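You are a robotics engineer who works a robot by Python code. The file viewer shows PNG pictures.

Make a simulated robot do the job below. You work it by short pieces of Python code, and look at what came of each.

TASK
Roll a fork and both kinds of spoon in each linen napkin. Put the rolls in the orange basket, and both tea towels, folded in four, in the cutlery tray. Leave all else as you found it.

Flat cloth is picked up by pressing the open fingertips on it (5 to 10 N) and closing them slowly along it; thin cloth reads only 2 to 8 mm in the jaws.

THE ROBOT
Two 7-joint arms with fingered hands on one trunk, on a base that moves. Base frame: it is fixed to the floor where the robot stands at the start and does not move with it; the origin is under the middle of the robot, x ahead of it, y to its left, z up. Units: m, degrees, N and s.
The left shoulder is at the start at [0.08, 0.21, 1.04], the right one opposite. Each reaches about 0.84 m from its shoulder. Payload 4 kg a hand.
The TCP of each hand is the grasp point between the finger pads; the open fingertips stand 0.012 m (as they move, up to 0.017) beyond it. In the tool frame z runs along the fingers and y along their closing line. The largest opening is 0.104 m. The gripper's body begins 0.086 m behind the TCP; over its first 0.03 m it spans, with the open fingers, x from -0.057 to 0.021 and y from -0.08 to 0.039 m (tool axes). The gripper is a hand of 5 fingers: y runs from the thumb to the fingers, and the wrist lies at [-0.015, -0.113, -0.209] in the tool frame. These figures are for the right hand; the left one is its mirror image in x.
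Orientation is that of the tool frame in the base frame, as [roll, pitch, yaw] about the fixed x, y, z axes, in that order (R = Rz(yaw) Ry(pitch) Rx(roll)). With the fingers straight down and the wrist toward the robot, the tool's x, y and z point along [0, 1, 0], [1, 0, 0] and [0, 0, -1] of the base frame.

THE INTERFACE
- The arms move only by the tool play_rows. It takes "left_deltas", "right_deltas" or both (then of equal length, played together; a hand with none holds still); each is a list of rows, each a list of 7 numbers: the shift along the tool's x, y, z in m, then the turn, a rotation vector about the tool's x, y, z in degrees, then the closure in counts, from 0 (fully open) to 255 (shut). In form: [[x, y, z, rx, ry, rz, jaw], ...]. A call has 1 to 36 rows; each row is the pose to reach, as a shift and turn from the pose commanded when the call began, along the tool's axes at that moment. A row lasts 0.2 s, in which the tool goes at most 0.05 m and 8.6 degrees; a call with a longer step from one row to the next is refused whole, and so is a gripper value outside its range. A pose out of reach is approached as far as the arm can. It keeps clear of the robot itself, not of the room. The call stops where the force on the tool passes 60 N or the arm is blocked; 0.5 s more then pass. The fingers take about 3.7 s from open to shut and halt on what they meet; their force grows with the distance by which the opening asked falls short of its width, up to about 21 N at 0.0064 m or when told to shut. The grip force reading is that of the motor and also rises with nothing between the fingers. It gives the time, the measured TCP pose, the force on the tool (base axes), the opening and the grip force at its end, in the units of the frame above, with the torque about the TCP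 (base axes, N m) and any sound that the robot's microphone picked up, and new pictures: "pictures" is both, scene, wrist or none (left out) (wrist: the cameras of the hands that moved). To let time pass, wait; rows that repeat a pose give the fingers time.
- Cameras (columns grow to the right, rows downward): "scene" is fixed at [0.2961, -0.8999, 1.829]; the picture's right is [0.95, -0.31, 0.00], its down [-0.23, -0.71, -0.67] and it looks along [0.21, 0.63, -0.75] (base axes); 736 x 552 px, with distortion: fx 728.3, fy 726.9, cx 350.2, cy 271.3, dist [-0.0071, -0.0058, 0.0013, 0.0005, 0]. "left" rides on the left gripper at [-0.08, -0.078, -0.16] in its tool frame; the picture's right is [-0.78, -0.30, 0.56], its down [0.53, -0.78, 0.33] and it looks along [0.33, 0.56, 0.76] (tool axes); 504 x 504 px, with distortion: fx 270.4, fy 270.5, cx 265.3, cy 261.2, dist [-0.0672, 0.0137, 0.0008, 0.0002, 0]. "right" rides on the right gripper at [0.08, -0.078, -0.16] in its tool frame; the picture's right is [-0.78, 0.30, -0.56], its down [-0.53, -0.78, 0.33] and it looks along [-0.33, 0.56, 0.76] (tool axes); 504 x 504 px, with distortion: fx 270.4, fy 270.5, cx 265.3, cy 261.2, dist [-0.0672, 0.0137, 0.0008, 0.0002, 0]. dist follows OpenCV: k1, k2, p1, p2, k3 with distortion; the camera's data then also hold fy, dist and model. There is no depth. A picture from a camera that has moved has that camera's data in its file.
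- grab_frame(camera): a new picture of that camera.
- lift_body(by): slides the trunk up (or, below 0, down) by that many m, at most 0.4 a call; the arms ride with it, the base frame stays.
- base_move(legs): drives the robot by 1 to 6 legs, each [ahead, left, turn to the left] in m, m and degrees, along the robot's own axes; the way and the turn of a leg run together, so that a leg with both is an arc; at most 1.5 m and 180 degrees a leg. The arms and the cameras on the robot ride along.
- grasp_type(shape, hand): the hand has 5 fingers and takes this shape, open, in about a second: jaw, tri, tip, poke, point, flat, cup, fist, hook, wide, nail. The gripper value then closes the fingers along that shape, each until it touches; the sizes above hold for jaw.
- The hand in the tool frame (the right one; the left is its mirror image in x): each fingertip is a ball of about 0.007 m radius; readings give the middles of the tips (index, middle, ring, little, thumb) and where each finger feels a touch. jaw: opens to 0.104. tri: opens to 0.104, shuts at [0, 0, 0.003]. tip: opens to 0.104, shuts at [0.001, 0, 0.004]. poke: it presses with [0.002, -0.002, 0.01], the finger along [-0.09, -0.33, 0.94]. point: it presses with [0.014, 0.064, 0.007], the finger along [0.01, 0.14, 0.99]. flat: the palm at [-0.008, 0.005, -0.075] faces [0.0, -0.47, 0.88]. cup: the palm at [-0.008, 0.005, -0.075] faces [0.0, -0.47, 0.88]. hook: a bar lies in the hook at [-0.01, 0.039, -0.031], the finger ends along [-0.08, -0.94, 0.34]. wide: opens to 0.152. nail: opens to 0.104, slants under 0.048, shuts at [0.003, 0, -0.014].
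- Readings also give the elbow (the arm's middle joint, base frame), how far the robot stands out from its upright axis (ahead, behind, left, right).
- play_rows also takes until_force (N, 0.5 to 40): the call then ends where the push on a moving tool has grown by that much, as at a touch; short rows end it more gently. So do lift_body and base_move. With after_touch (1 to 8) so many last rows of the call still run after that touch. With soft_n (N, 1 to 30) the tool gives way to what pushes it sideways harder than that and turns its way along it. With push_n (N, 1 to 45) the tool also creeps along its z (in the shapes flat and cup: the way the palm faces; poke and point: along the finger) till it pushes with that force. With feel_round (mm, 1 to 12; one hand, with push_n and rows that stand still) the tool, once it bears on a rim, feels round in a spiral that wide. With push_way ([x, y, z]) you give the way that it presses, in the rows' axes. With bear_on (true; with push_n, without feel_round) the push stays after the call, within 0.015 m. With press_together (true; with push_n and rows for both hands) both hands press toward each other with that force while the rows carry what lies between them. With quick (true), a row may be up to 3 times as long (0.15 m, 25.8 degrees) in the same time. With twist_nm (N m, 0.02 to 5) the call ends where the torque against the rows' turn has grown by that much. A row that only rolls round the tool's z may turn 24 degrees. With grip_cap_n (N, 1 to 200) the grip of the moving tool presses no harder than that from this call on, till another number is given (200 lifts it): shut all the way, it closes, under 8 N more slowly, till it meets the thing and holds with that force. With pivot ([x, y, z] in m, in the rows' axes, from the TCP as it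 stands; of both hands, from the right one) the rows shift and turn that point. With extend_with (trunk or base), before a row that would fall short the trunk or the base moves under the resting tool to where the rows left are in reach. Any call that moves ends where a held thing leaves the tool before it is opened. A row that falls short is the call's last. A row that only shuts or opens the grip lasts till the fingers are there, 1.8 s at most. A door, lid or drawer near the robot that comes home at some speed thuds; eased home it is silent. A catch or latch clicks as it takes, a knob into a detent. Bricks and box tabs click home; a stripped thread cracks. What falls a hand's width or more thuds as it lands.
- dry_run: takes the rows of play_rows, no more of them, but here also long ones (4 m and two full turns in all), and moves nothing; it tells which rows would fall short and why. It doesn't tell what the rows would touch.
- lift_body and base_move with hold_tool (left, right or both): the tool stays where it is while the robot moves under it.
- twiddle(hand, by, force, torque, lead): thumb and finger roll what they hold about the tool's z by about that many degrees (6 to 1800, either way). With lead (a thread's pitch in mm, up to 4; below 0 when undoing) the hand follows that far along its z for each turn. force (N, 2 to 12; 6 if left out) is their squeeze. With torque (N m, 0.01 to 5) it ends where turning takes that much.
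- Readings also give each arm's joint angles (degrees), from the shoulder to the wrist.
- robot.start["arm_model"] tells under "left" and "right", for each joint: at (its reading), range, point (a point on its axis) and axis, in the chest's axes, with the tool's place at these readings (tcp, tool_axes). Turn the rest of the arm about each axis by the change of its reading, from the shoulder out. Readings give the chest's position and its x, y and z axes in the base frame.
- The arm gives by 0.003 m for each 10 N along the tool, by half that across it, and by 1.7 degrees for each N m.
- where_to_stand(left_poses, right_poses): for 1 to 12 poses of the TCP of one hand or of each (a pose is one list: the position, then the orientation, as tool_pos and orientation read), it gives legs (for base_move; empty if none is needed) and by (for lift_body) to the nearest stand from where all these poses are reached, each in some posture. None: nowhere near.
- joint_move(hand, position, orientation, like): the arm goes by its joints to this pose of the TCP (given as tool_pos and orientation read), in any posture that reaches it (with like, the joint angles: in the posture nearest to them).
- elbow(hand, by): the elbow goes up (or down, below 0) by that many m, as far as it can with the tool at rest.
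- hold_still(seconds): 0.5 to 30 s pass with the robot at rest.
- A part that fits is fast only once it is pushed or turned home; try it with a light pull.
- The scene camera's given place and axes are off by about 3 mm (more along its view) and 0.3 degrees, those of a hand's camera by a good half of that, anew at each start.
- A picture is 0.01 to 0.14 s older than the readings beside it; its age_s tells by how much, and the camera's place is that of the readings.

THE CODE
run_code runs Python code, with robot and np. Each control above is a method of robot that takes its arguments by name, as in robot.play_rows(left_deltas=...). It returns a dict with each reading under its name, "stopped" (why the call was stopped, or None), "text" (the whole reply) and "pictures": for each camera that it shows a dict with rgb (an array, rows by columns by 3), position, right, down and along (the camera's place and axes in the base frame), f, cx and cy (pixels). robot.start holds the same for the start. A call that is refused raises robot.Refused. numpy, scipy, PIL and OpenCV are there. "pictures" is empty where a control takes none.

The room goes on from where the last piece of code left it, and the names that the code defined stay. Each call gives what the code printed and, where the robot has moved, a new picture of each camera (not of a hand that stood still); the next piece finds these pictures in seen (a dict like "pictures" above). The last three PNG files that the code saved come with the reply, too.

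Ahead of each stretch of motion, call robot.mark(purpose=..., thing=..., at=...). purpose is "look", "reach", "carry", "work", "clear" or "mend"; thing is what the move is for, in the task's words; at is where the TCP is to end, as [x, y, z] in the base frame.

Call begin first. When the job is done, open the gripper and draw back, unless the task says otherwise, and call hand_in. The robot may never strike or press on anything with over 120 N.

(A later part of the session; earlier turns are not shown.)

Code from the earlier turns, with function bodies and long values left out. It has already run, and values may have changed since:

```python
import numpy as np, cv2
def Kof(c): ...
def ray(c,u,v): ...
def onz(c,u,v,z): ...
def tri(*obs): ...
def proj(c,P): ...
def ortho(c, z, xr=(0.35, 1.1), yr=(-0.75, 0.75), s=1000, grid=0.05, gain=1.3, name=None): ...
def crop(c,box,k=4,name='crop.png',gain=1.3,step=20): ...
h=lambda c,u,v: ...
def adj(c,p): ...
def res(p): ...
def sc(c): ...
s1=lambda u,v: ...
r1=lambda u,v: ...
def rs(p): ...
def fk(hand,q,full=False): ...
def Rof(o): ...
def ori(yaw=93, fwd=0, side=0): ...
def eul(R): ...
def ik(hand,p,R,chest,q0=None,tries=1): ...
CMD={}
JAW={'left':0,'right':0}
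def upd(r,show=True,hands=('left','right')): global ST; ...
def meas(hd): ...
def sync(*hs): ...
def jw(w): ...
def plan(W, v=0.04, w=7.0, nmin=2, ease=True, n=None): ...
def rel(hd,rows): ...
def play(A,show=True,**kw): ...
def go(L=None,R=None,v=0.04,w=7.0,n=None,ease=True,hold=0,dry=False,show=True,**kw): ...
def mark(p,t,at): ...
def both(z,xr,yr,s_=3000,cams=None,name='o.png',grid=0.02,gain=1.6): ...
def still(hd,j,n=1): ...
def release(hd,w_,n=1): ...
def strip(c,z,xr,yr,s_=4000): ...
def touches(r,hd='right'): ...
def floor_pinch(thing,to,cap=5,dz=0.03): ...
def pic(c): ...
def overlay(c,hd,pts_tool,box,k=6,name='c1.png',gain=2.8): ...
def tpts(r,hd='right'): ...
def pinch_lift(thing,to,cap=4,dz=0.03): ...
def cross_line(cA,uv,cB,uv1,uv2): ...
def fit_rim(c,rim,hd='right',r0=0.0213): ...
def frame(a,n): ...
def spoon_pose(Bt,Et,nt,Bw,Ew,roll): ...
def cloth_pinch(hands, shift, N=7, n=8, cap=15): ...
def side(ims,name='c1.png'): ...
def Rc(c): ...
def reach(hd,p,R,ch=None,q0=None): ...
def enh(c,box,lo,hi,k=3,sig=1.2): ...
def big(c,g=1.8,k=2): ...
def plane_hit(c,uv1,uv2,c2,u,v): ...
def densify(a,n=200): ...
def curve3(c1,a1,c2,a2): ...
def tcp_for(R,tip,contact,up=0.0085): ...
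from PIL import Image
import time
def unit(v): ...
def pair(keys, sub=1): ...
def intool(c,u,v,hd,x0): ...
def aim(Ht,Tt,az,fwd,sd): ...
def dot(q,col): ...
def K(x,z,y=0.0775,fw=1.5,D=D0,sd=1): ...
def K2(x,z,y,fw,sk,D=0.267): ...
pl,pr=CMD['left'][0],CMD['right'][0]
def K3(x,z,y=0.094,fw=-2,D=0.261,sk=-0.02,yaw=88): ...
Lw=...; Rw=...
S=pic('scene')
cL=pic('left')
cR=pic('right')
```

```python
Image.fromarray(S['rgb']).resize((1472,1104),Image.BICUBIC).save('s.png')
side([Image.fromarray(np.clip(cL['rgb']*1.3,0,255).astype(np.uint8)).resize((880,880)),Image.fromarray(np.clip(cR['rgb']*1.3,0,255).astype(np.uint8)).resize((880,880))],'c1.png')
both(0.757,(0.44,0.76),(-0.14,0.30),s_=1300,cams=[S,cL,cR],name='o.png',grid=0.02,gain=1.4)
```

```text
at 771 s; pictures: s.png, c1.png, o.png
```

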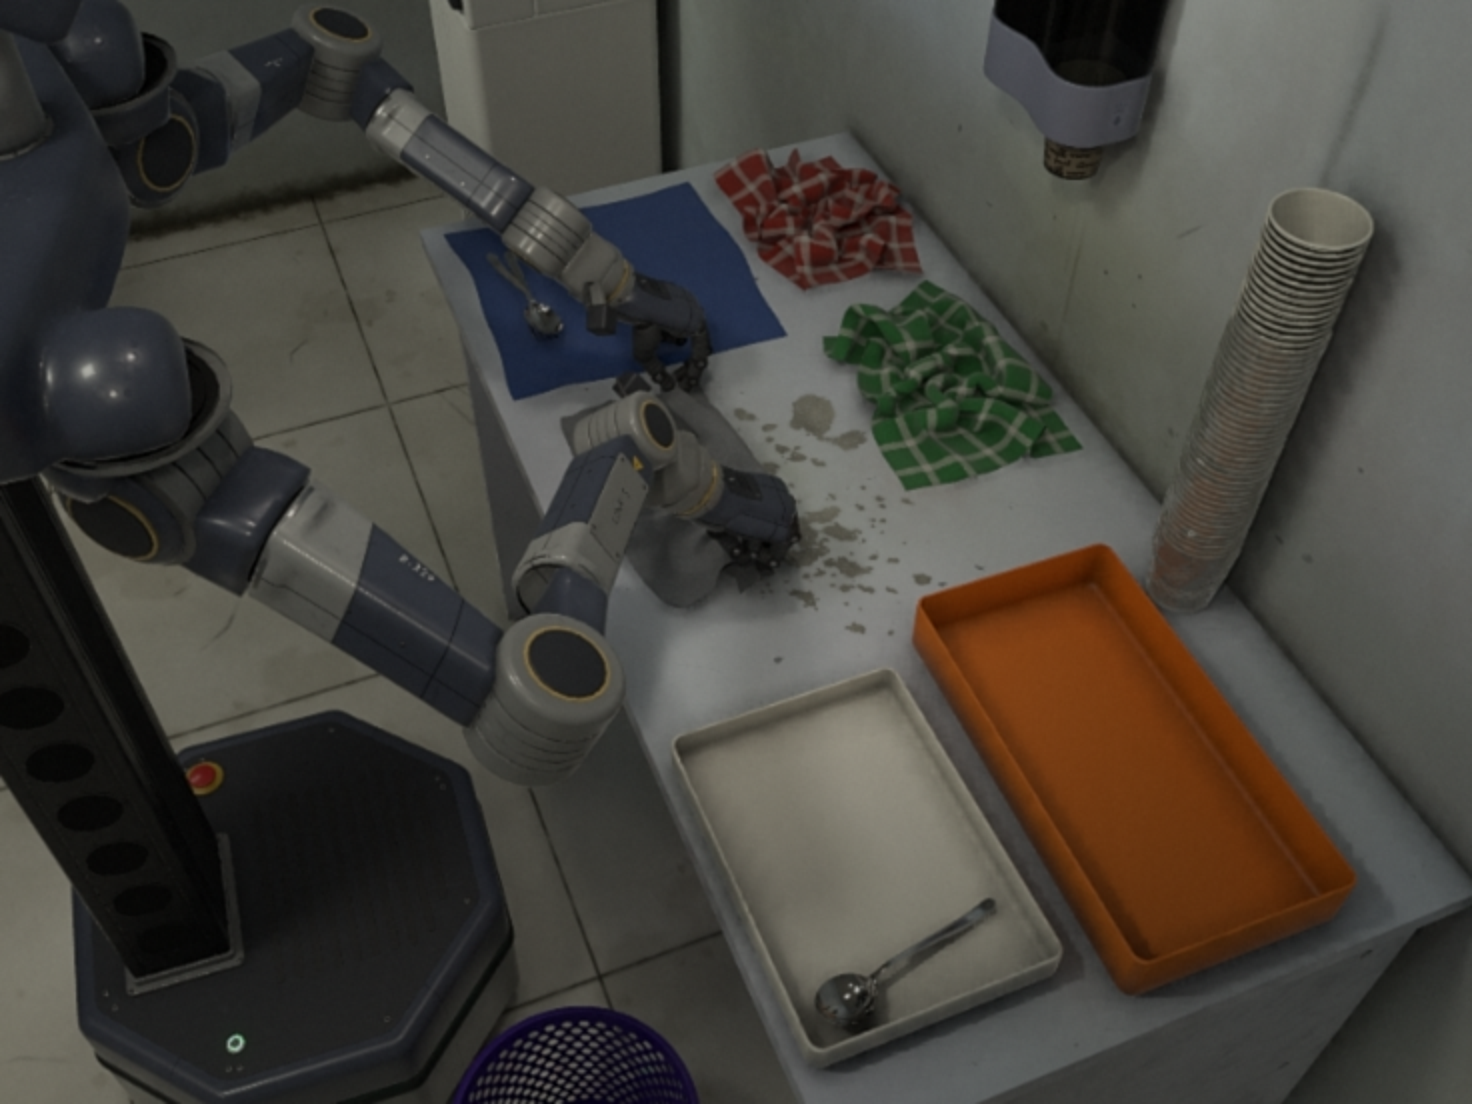

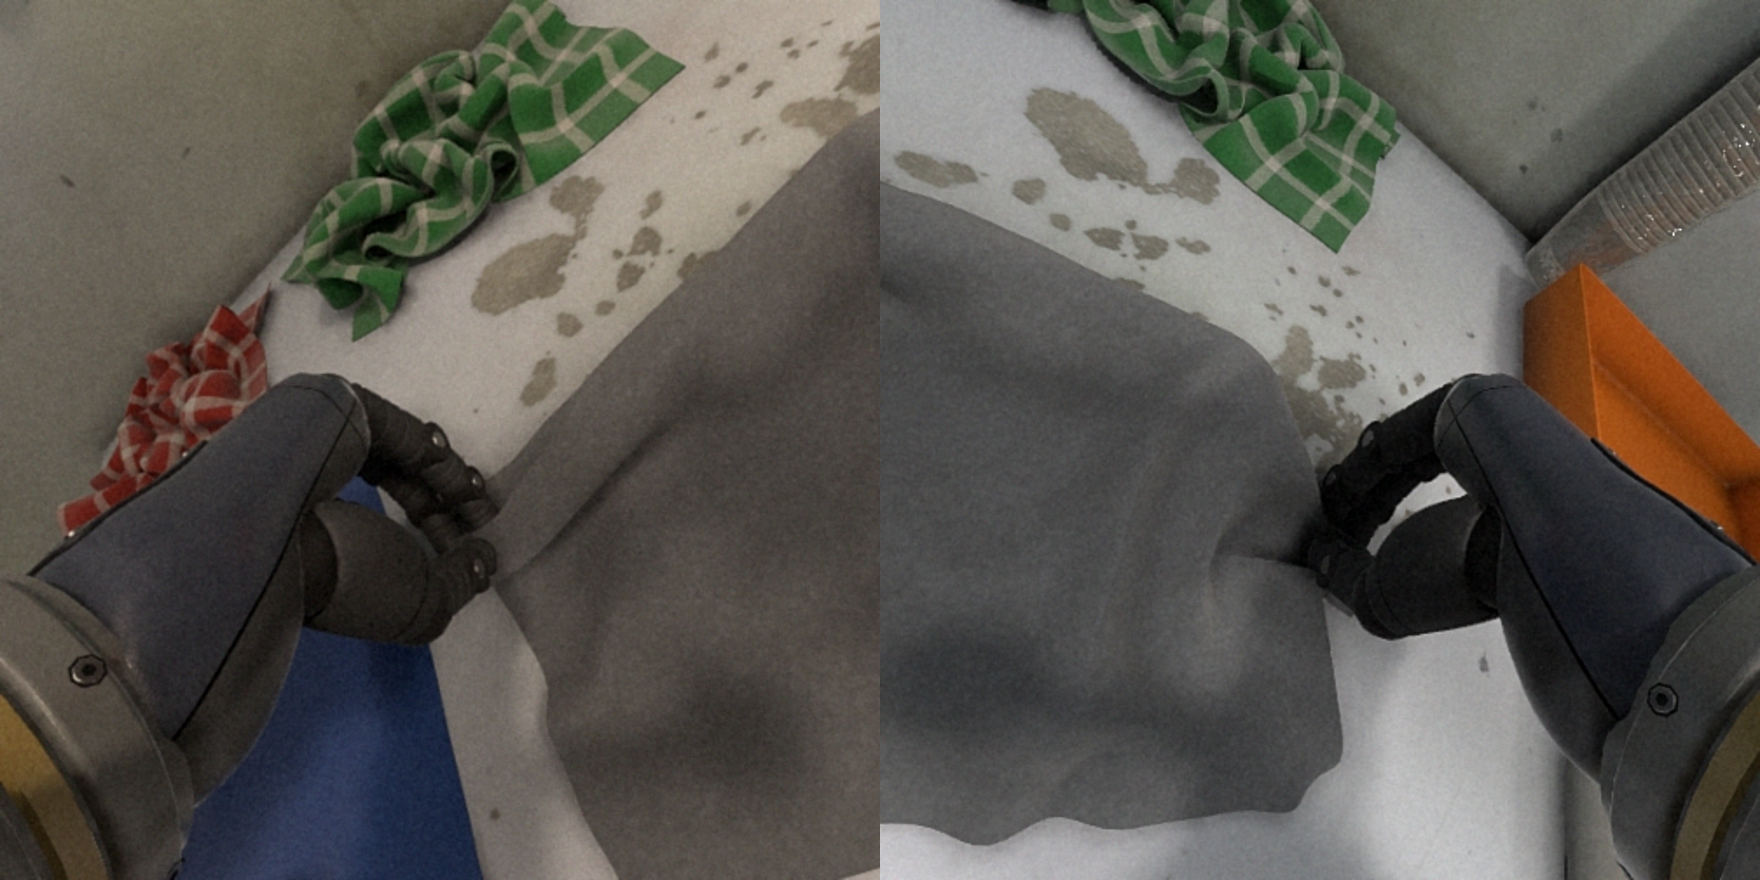

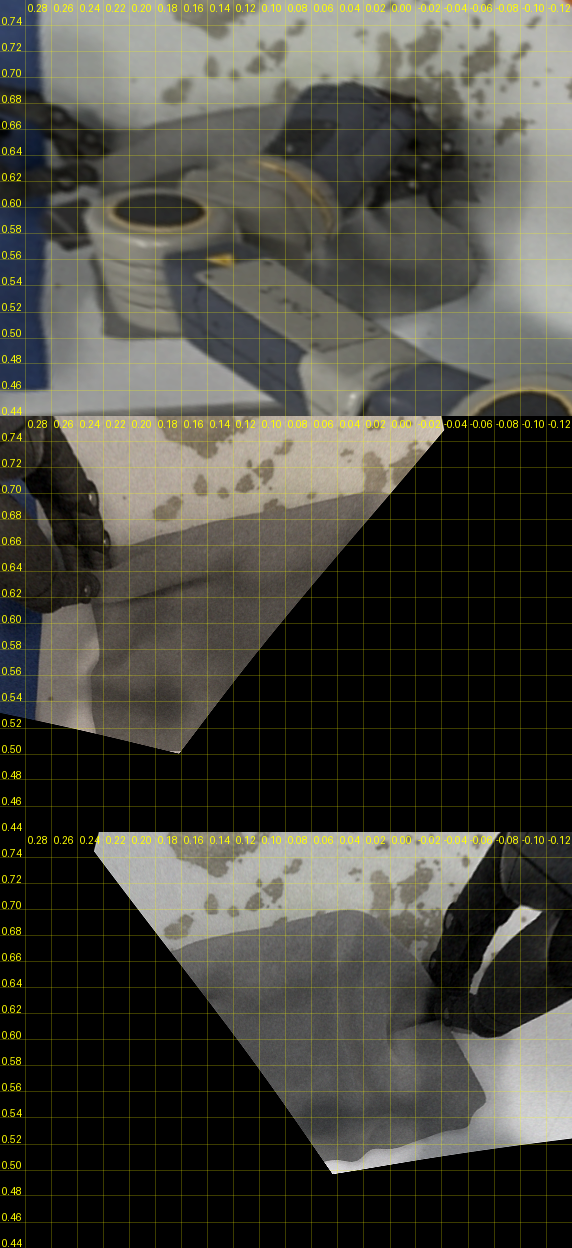

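```python
mark('mend','linen napkin (grey): reopen the tail',(0.54,0.225,0.81))
pl,RL=CMD['left'];pr,RR=CMD['right']
r=play({'left':[(pl,RL,jw(0.026))],'right':[(pr,RR,jw(0.026))]},show=False)
r=go(L=[(pl+[0,0.004,0.035],RL,jw(0.036)),((0.535,0.226,0.825),ori(88,1,-1),jw(0.04))],
     R=[(pr+[0,-0.004,0.035],RR,jw(0.036)),((0.545,-0.055,0.825),ori(88,1,1),jw(0.04))],v=0.03)
S=pic('scene');cL=pic('left');cR=pic('right')
both(0.757,(0.44,0.76),(-0.14,0.30),s_=1800,cams=[S,cL,cR],name='o.png',grid=0.02,gain=1.4)
```

```text
t 774.0 stopped: None
  left [0.5347, 0.2255, 0.8258] [179.3, 1.1, 88.0] F [0.4, 1.5, 1.6] w 0.0394 gf 0.0 q [53.9, 77.5, -107.7, 117.2, 33.8, -66.3, 76.0] el [0.317, 0.529, 1.077]
  right [0.5446, -0.0553, 0.8254] [179.1, -1.0, 87.9] F [1.3, 0.3, -0.4] w 0.0385 gf 0.0 q [46.4, 69.6, -101.9, 114.2, 29.8, -77.0, 77.8] el [0.341, -0.359, 1.035]
  > left joints allow a turn about the tool's z of: [40.0, -110.0]
  > right joints allow a turn about the tool's z of: [100.0, -50.0]
  > stops so far: 1, the hardest at 63 N
at 774 s; pictures: scene, right, left, o.png
```

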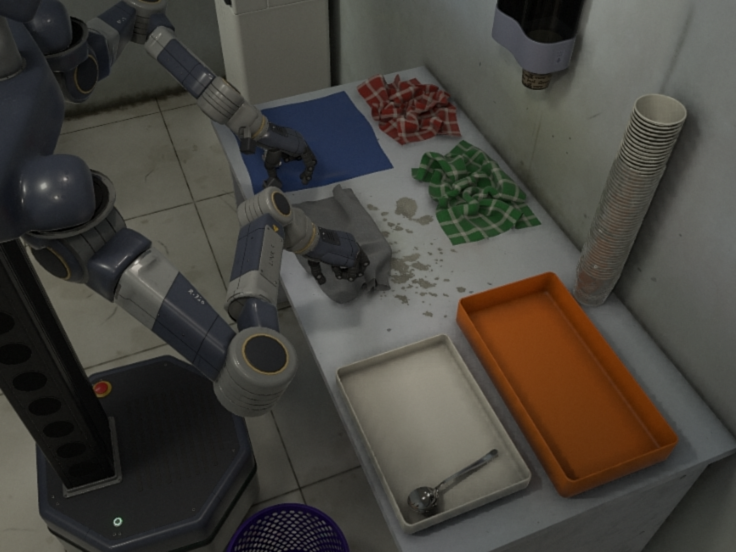

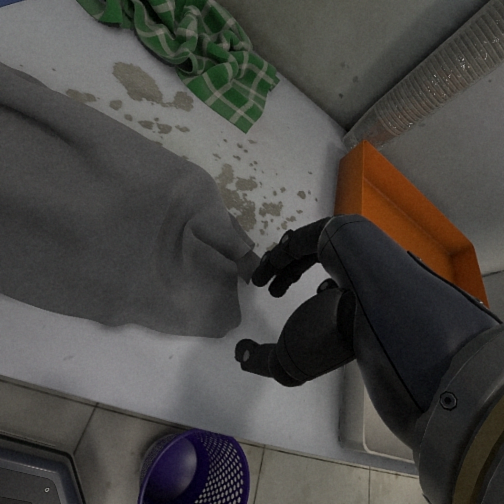

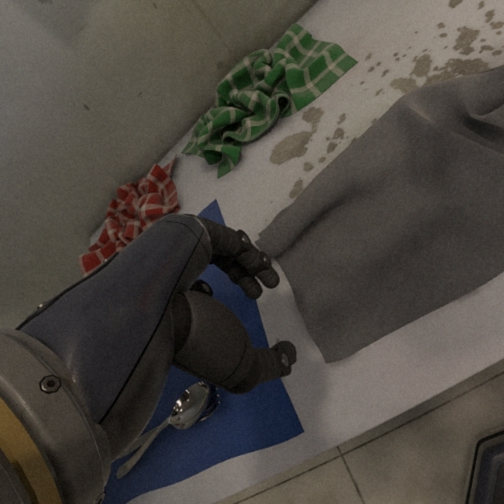

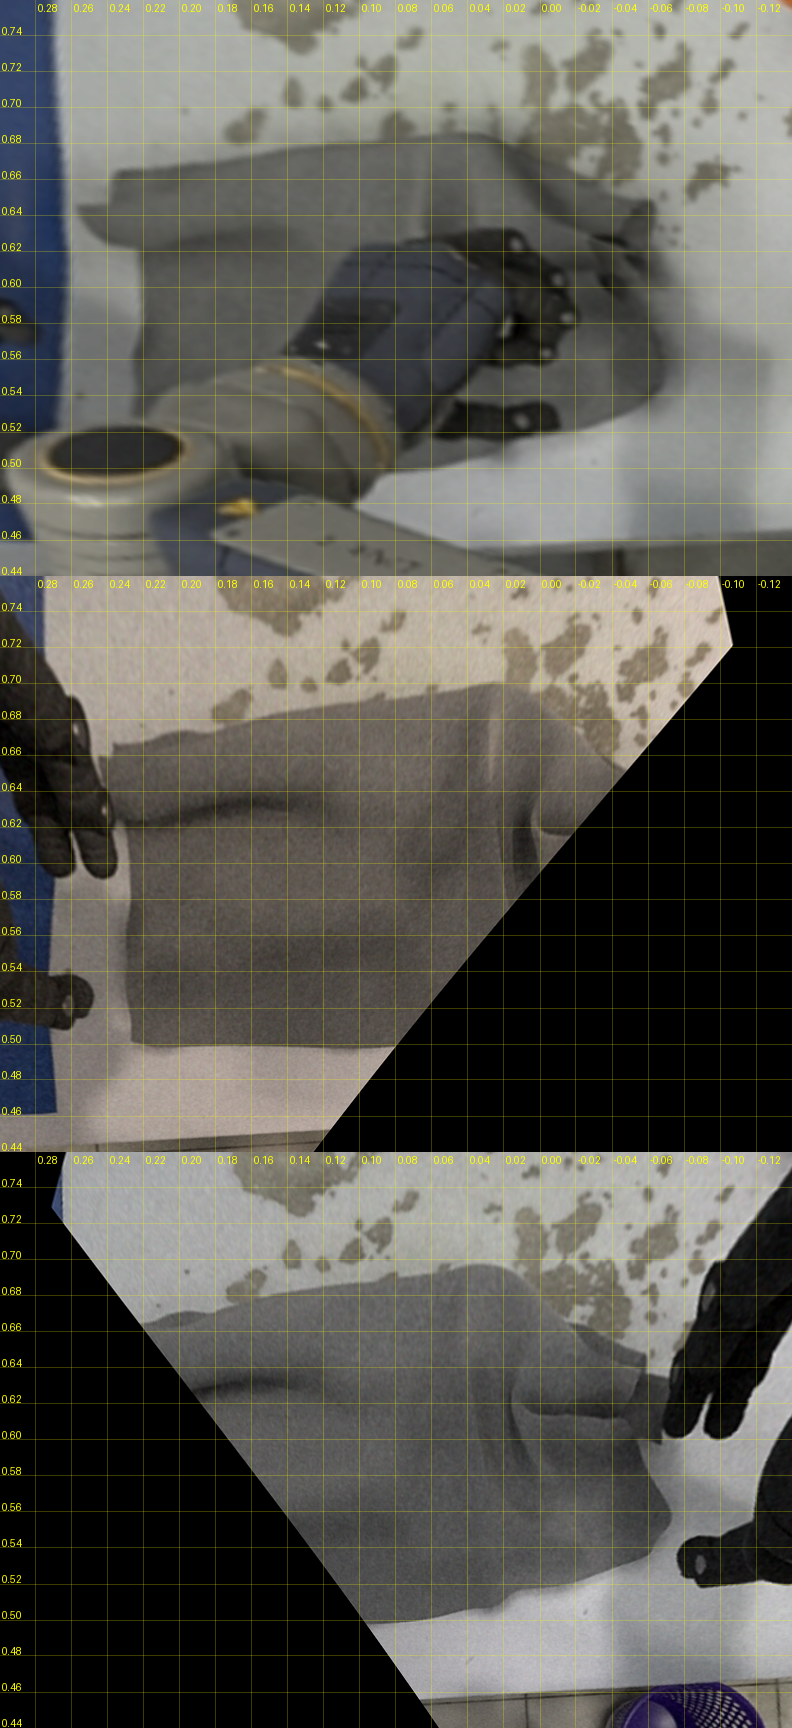

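```python
mark('mend','linen napkin (grey): pinch the tail corners',(0.533,0.215,0.765))
RL=ori(90,1.5,0);RR=ori(90,1.5,0)
r=go(L=[((0.533,0.215,0.785),RL,jw(0.035)),((0.533,0.215,0.766),RL,jw(0.035))],
     R=[((0.555,-0.038,0.785),RR,jw(0.033)),((0.555,-0.038,0.767),RR,jw(0.033))],v=0.022)
r=play({hd:[(*CMD[hd],JAW[hd])]*3 for hd in('left','right')},push_n=5)
for hd in('left','right'):print(hd,tpts(r,hd))
cL=pic('left');cR=pic('right')
side([crop(cL,(200,200,400,400),4,None,1.6),crop(cR,(140,200,340,400),4,None,1.6)])
```

```text
t 775.4 stopped: None
  left [0.5322, 0.2153, 0.766] [178.6, -0.1, 90.3] F [-0.7, 0.3, 2.1] w 0.0352 gf 0.0 q [50.7, 68.9, -115.7, 111.6, 20.5, -66.4, 82.9] el [0.324, 0.51, 1.037]
  right [0.5544, -0.0384, 0.7671] [178.6, 0.0, 89.8] F [0.3, 0.4, -0.5] w 0.0337 gf 0.0 q [42.9, 63.6, -108.4, 105.9, 21.0, -70.8, 79.6] el [0.347, -0.339, 1.009]
  > left joints allow a turn about the tool's z of: [60.0, -110.0]
  > right joints allow a turn about the tool's z of: [110.0, -50.0]
  > stops so far: 1, the hardest at 63 N
t 776.2 stopped: None
  left [0.5323, 0.2148, 0.7641] [178.6, 0.0, 90.2] F [0.0, -0.2, 2.3] w 0.0352 gf 0.1 q [50.6, 68.6, -115.9, 111.2, 20.2, -66.2, 83.0] el [0.324, 0.509, 1.036]
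  right [0.5546, -0.0385, 0.7626] [178.5, 0.0, 89.8] F [0.2, -0.8, 2.5] w 0.0337 gf 0.1 q [42.9, 63.1, -108.9, 105.3, 20.3, -70.3, 79.7] el [0.346, -0.339, 1.007]
  > left_mean force: [-0.41, 0.08, 2.1]
  > right_mean force: [0.28, -0.05, 0.04]
  > right_touch: [-, -, -, -, [0.0026, -0.0281, 0.0113]]
  > left joints allow a turn about the tool's z of: [60.0, -110.0]
  > right joints allow a turn about the tool's z of: [110.0, -50.0]
  > stops so far: 1, the hardest at 63 N
left [None, None, None, None, None]
right [None, None, None, None, [0.0026, -0.0281, 0.0113]]
at 776 s; pictures: scene, right, left, c1.png
```

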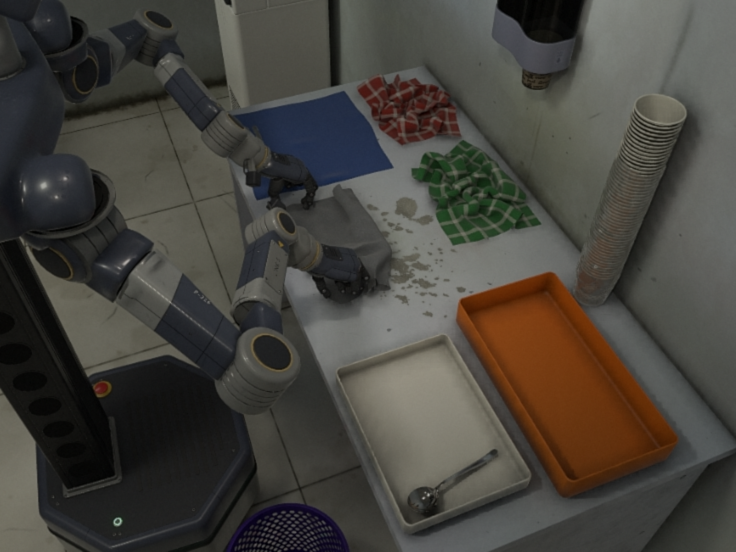

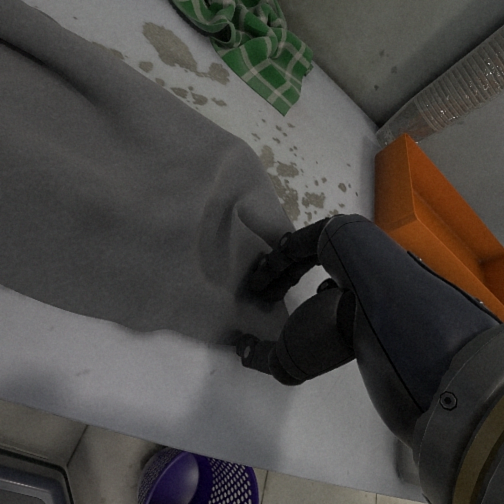

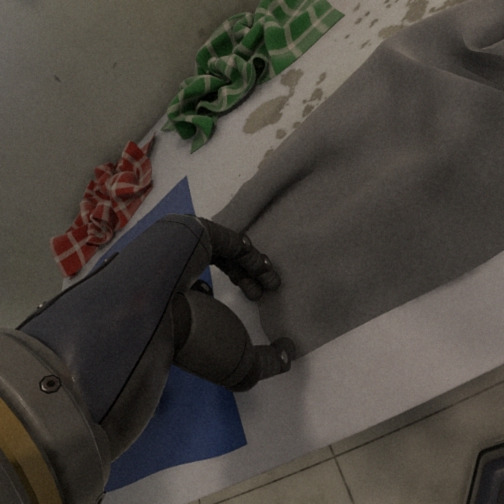

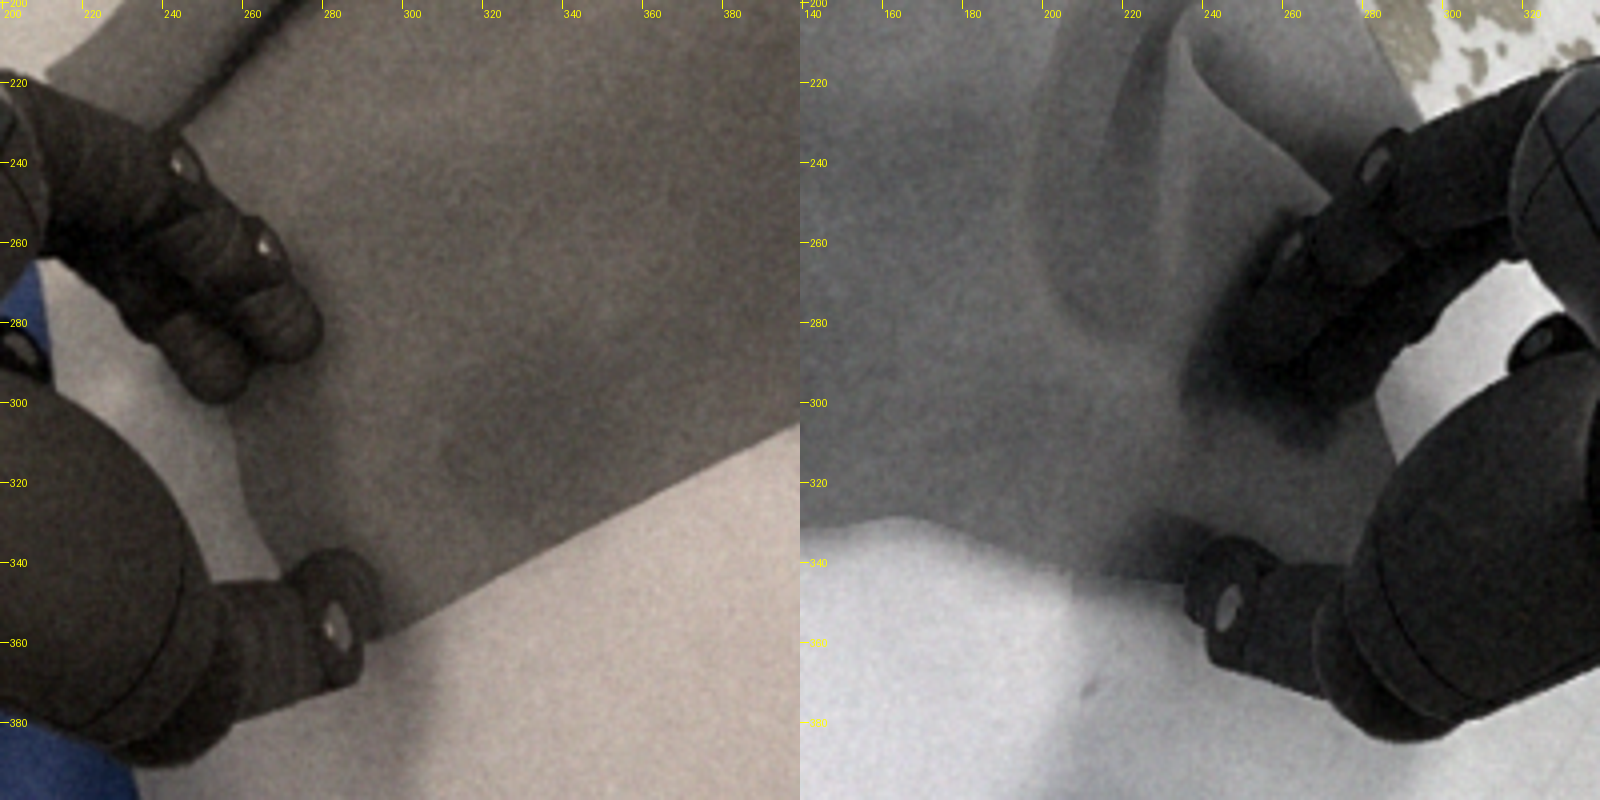

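```python
r=cloth_pinch(('left','right'),(0,0,0),N=9,n=10,cap=18)
for hd in('left','right'):print(hd,tpts(r,hd))
cL=pic('left');cR=pic('right')
side([crop(cL,(200,200,400,400),4,None,1.6),crop(cR,(140,200,340,400),4,None,1.6)])
```

```text
t 777.5 stopped: None
  left [0.5316, 0.2144, 0.7631] [178.8, 0.1, 90.2] F [-0.2, -0.1, 10.8] w 0.0339 gf 0.1 q [50.6, 68.4, -115.8, 110.8, 20.5, -65.9, 82.7] el [0.324, 0.509, 1.035]
  right [0.5545, -0.0385, 0.7627] [178.8, -0.2, 89.9] F [-1.1, -1.1, 10.7] w 0.0326 gf 0.1 q [42.9, 63.1, -108.6, 104.9, 20.9, -69.8, 79.2] el [0.346, -0.339, 1.007]
  > left_mean force: [0.2, -0.28, 7.38]
  > right_mean force: [-0.8, -0.73, 8.61]
  > right_touch: [-, -, -, -, [0.0028, -0.0275, 0.0121]]
  > left joints allow a turn about the tool's z of: [60.0, -110.0]
  > right joints allow a turn about the tool's z of: [110.0, -50.0]
  > stops so far: 1, the hardest at 63 N
t 782.6 stopped: None
  left [0.5322, 0.2146, 0.7606] [178.3, 0.1, 90.3] F [0.9, 0.8, 10.5] w 0.0066 gf 18.4 q [50.9, 67.7, -116.2, 110.7, 19.1, -65.7, 83.0] el [0.322, 0.509, 1.031]
  right [0.5561, -0.0385, 0.7606] [178.1, -0.2, 89.8] F [-0.8, -1.2, 9.2] w 0.0075 gf 17.7 q [43.2, 62.5, -109.0, 104.7, 19.4, -69.6, 79.6] el [0.344, -0.338, 1.004]
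  > left_mean force: [1.08, 0.3, 8.61]
  > right_mean force: [-0.22, -0.97, 8.44]
  > left joints allow a turn about the tool's z of: [60.0, -110.0]
  > right joints allow a turn about the tool's z of: [110.0, -60.0]
  > stops so far: 1, the hardest at 63 N
left [[-0.0082, 0.0078, 0.0025], [0.0091, 0.0069, 0.0027], [0.0254, -0.0048, -0.0648], [0.0372, -0.0055, -0.07], [-0.0014, -0.0033, 0.0005]]
right [[0.008, 0.0096, 0.0029], [-0.0089, 0.0078, 0.0017], [-0.0249, -0.004, -0.065], [-0.0376, -0.0063, -0.07], [0.0007, -0.0025, 0.0012]]
left [None, None, None, None, None]
right [None, None, None, None, None]
at 783 s; pictures: scene, right, left, c1.png
```

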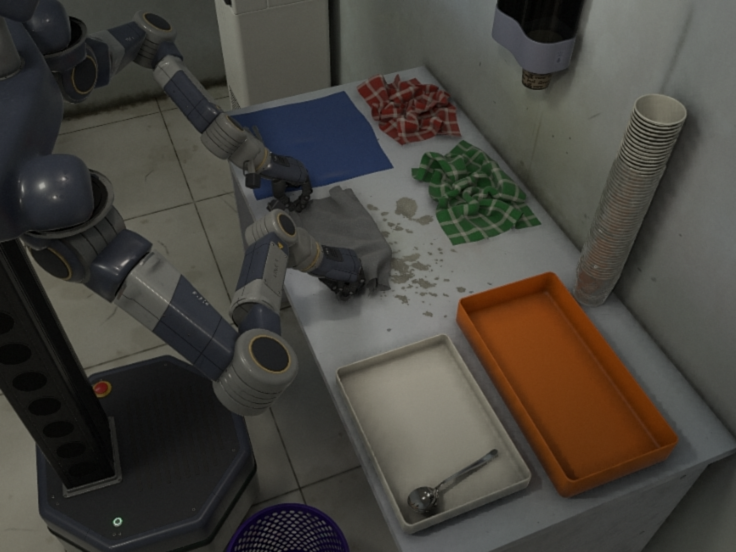

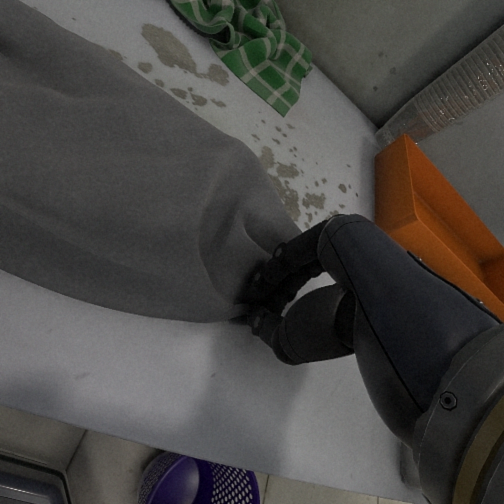

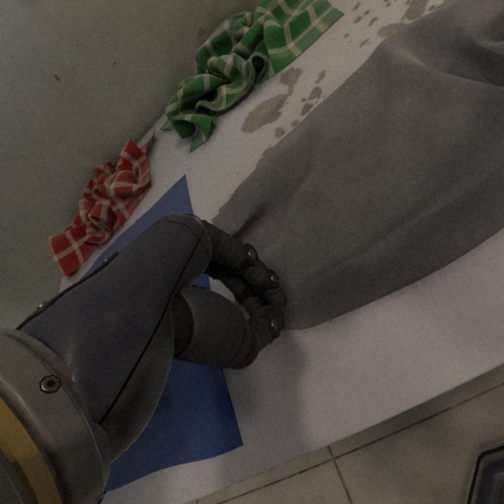

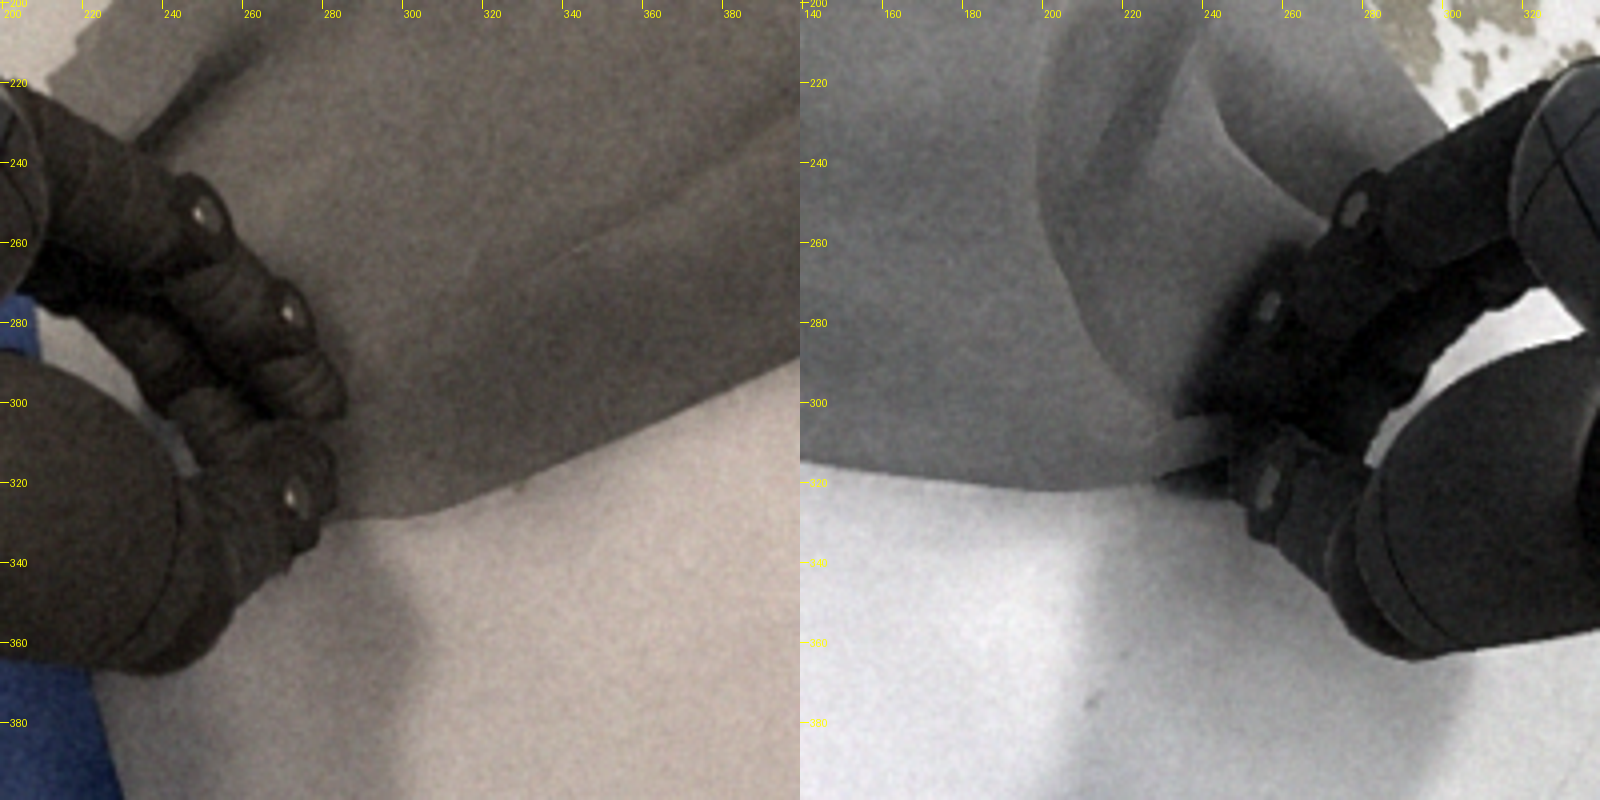

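```python
mark('mend','linen napkin (grey): open the tail',(0.72,0.215,0.865))
def kk(xl,xr,z,fw,yl=0.216,yr=-0.04): return ((xl,yl,z),ori(90,fw,0),None),((xr,yr,z),ori(90,fw,0),None)
K=[kk(0.54,0.562,0.785,1.5),kk(0.58,0.595,0.835,2),kk(0.65,0.655,0.868,4),kk(0.72,0.72,0.868,7)]
r=go(L=[k[0] for k in K],R=[k[1] for k in K],v=0.022)
S=pic('scene');cL=pic('left');cR=pic('right')
crop(S,(240,140,500,340),5,'s.png',1.5)
```

```text
t 785.7 stopped: None
  left [0.7214, 0.2154, 0.8634] [173.8, -0.2, 89.7] F [-0.8, -0.1, 0.7] w 0.0062 gf 18.0 q [34.0, 81.7, -95.9, 80.4, 45.5, -56.4, 60.6] el [0.394, 0.462, 1.096]
  right [0.7198, -0.0401, 0.8616] [173.4, 0.4, 89.9] F [-0.6, -0.5, -0.7] w 0.0044 gf 18.3 q [29.0, 76.1, -89.6, 79.6, 38.8, -62.8, 61.0] el [0.406, -0.299, 1.065]
  > left joints allow a turn about the tool's z of: [110.0, -110.0]
  > right joints allow a turn about the tool's z of: [100.0, -110.0]
  > stops so far: 1, the hardest at 63 N
at 786 s; pictures: scene, right, left, s.png
```

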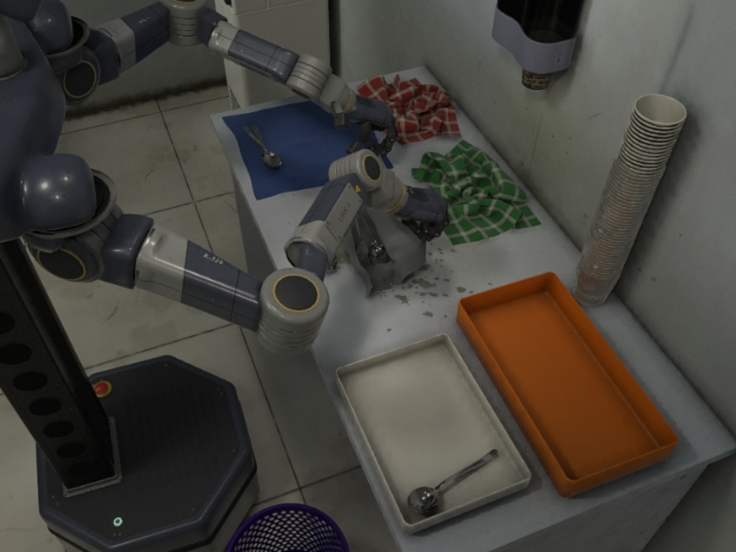

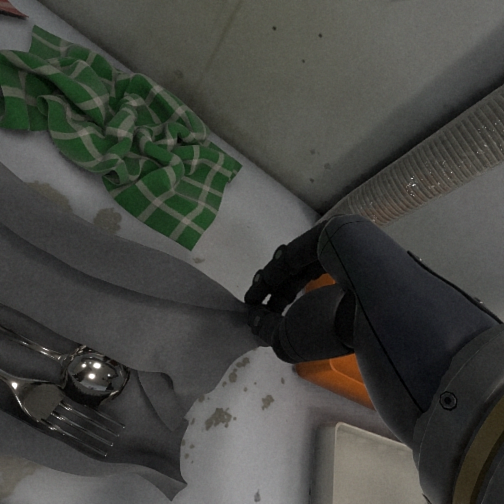

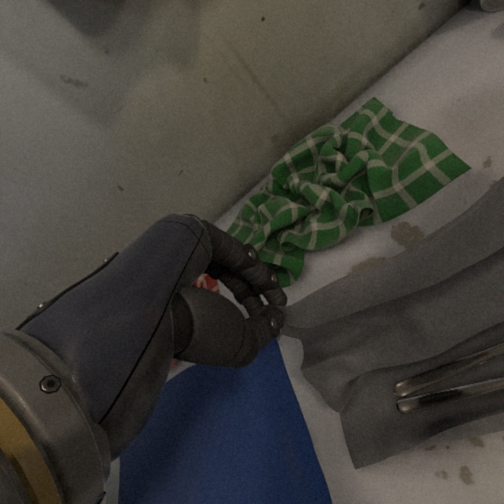

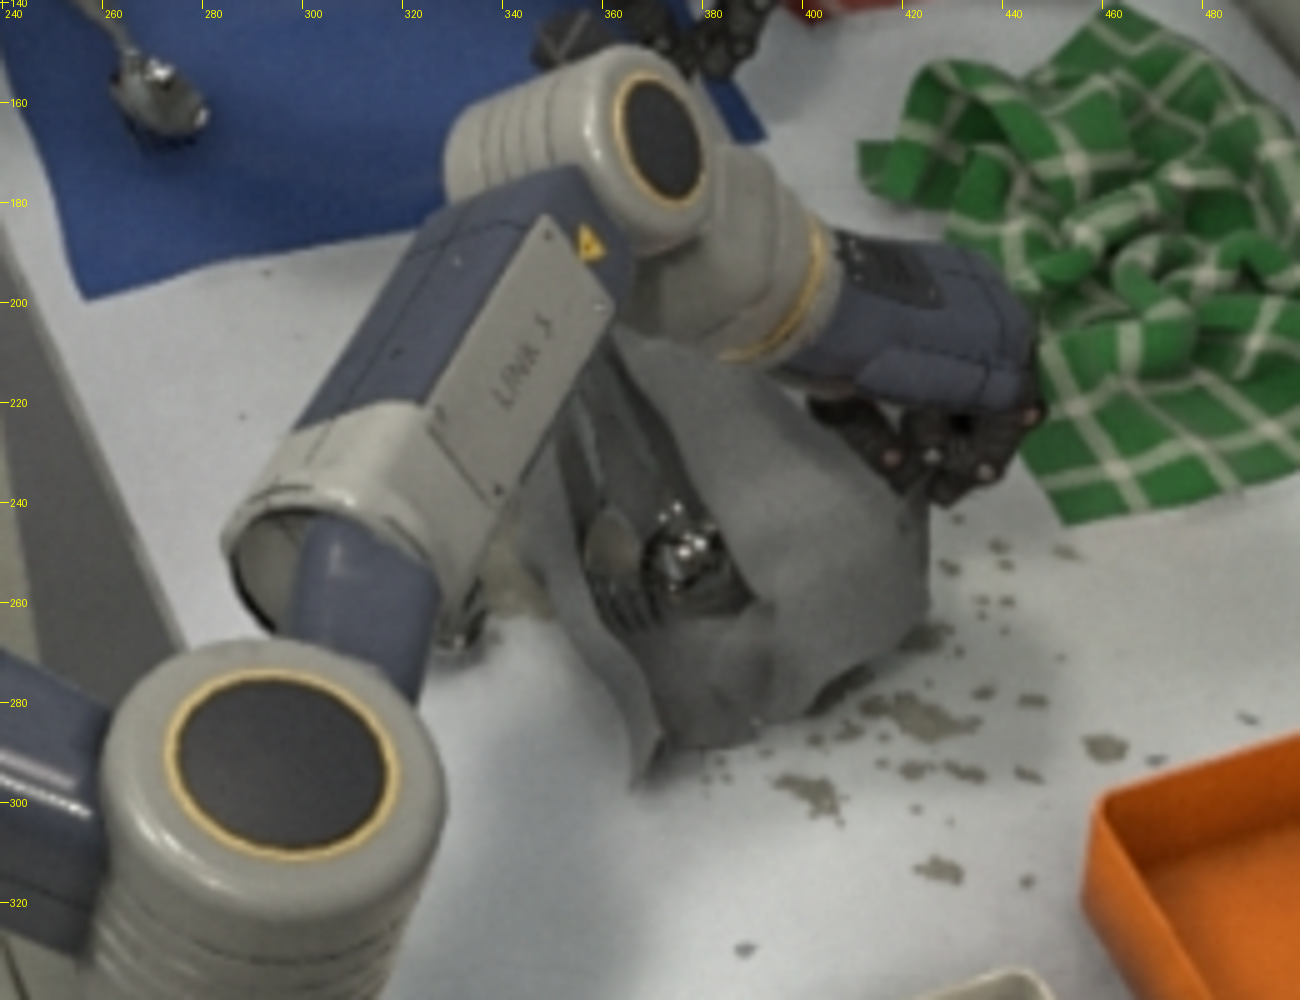

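```python
mark('mend','linen napkin (grey): lay the tail out',(0.86,0.215,0.80))
K=[kk(0.78,0.775,0.86,10),kk(0.835,0.825,0.825,13),kk(0.862,0.852,0.80,15)]
r=go(L=[k[0] for k in K],R=[k[1] for k in K],v=0.022)
S=pic('scene');cL=pic('left');cR=pic('right')
crop(S,(240,140,500,340),5,'s.png',1.5)
```

```text
t 788.4 stopped: None
  left [0.8628, 0.2156, 0.7937] [165.7, 0.1, 90.1] F [-0.5, -0.3, 2.0] w 0.0059 gf 18.6 q [11.7, 73.1, -93.0, 32.4, 47.0, -29.8, 46.7] el [0.437, 0.358, 1.05]
  right [0.8516, -0.0403, 0.7924] [165.8, 0.3, 90.0] F [-1.0, 0.5, -0.8] w 0.0044 gf 18.1 q [9.6, 70.8, -87.1, 35.8, 36.7, -34.9, 51.9] el [0.436, -0.207, 1.037]
  > left joints allow a turn about the tool's z of: [0.0, -40.0]
  > right joints allow a turn about the tool's z of: [40.0, -10.0]
  > stops so far: 1, the hardest at 63 N
at 788 s; pictures: scene, right, left, s.png
```

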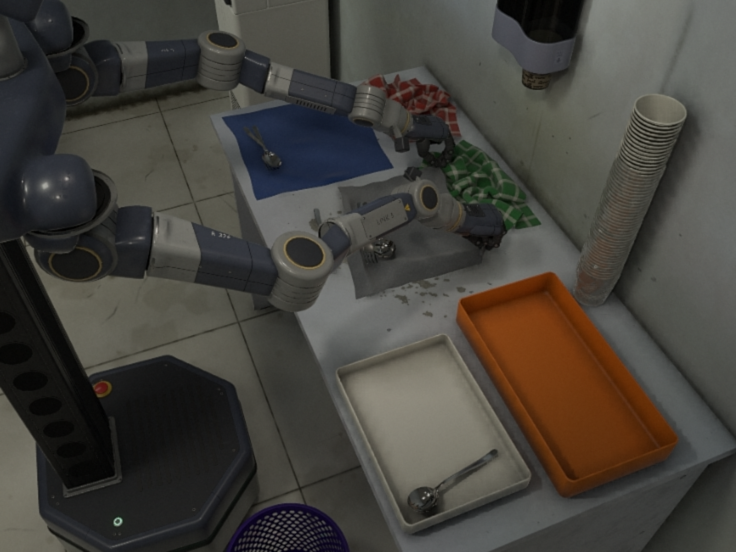

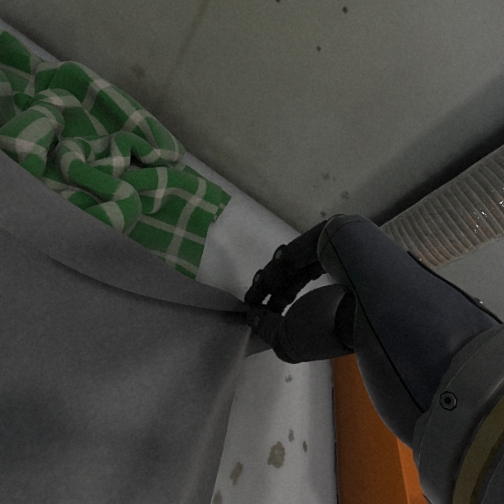

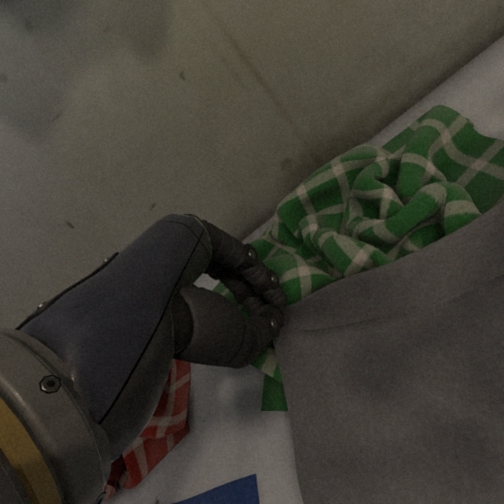

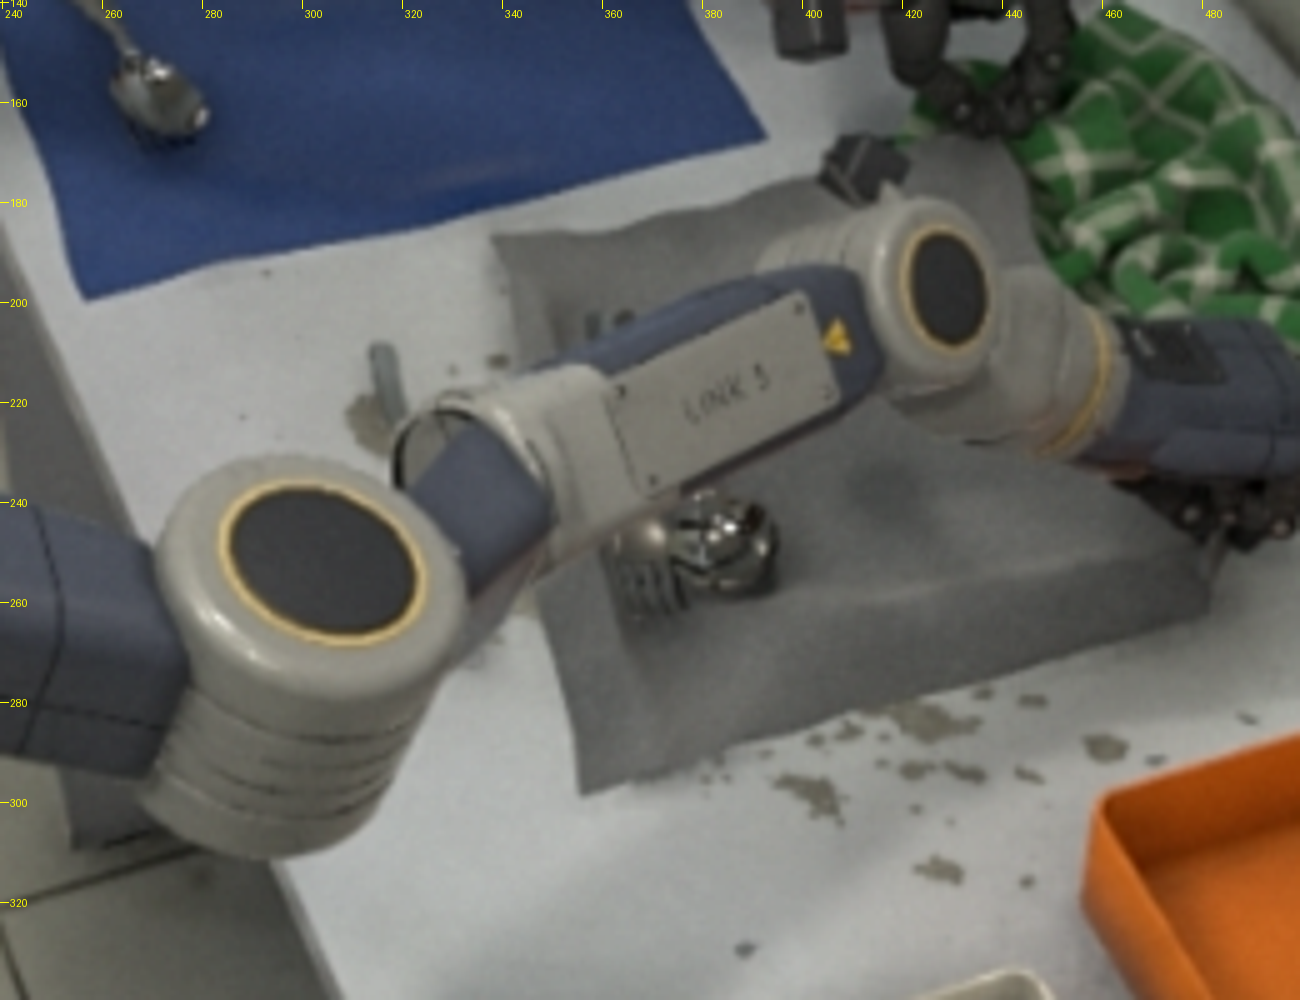

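```python
for yw in(0,15,30):
    print('L',yw,[reach('left',np.array(p),ori(yw,1.5))[:3] for p in[(0.61,0.2,0.765),(0.48,0.2,0.77),(0.6,0.19,0.86)]])
for yw in(180,165,150):
    print('R',yw,[reach('right',np.array(p),ori(yw,1.5))[:3] for p in[(0.61,-0.04,0.765),(0.48,-0.04,0.77),(0.6,-0.03,0.86)]])
```

```text
L 0 [([36, 57, -72, 62, 90, -76, -74], np.float64(0.0), 39), ([62, 51, -91, 96, 84, -72, -61], np.float64(0.0), 43), ([39, 67, -73, 73, 97, -79, -62], np.float64(0.0), 36)]
L 15 [([42, 53, -74, 71, 82, -68, -57], np.float64(0.0), 47), ([69, 50, -96, 103, 76, -65, -45], np.float64(0.0), 38), ([43, 65, -75, 81, 89, -72, -45], np.float64(0.0), 43)]
L 30 [([47, 51, -77, 80, 72, -61, -38], np.float64(0.0), 54), ([73, 52, -104, 109, 65, -56, -24], np.float64(0.0), 34), ([47, 64, -77, 89, 79, -66, -25], np.float64(0.0), 49)]
R 180 [([34, 56, -72, 62, 89, -75, -72], np.float64(0.0), 40), ([59, 50, -91, 96, 83, -71, -58], np.float64(0.0), 44), ([36, 67, -73, 73, 96, -78, -60], np.float64(0.0), 37)]
R 165 [([40, 53, -74, 72, 81, -67, -55], np.float64(0.0), 48), ([66, 48, -96, 103, 73, -64, -42], np.float64(0.0), 41), ([41, 64, -74, 82, 87, -71, -42], np.float64(0.0), 44)]
R 150 [([44, 50, -77, 80, 70, -60, -35], np.float64(0.0), 55), ([70, 49, -102, 109, 61, -57, -21], np.float64(0.0), 37), ([44, 63, -77, 89, 77, -65, -22], np.float64(0.0), 50)]
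at 788 s; pictures: none, as the robot has not moved
```

```python
mark('mend','oval spoon: reach for it',(0.56,0.075,0.84))
pl,RL=CMD['left'];pr,RR=CMD['right']
r=play({'left':[(pl,RL,jw(0.03))],'right':[(pr,RR,jw(0.03))]},show=False)
r=go(L=[(pl+[-0.01,0.008,0.05],ori(90,13),jw(0.04)),((0.74,0.27,0.88),ori(60,6),jw(0.04)),((0.61,0.32,0.86),ori(15,1.5),jw(0.04))],
     R=[(pr+[-0.01,-0.008,0.05],ori(90,13),jw(0.045)),((0.70,0.0,0.87),ori(88,6),jw(0.07)),((0.56,0.06,0.83),ori(84,0),jw(0.1))],v=0.042,w=7.5)
r=robot.grasp_type(shape='nail',hand='right');upd(r,False);JAW['right']=0;sync('right')
S=pic('scene');cL=pic('left');cR=pic('right')
both(0.76,(0.48,0.78),(-0.10,0.26),s_=1900,cams=[S,cL,cR],name='o.png',grid=0.02,gain=1.5)
```

```text
t 793.7 stopped: None
  left [0.6112, 0.3203, 0.8562] [178.6, 0.6, 14.8] F [0.0, 0.6, 0.2] w 0.0396 gf 0.2 q [55.0, 73.3, -81.6, 69.8, 106.3, -74.8, -66.1] el [0.307, 0.525, 1.048]
  right [0.5595, 0.0598, 0.8251] [-179.4, 0.4, 84.2] F [0.1, 0.4, 0.1] w 0.0955 gf 0.0 q [17.3, 69.5, -94.2, 98.7, 32.5, -88.6, 89.0] el [0.423, -0.243, 1.034]
  > left joints allow a turn about the tool's z of: [110.0, -220.0]
  > right joints allow a turn about the tool's z of: [110.0, -220.0]
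  > stops so far: 1, the hardest at 63 N
at 795 s; pictures: scene, right, left, o.png
```

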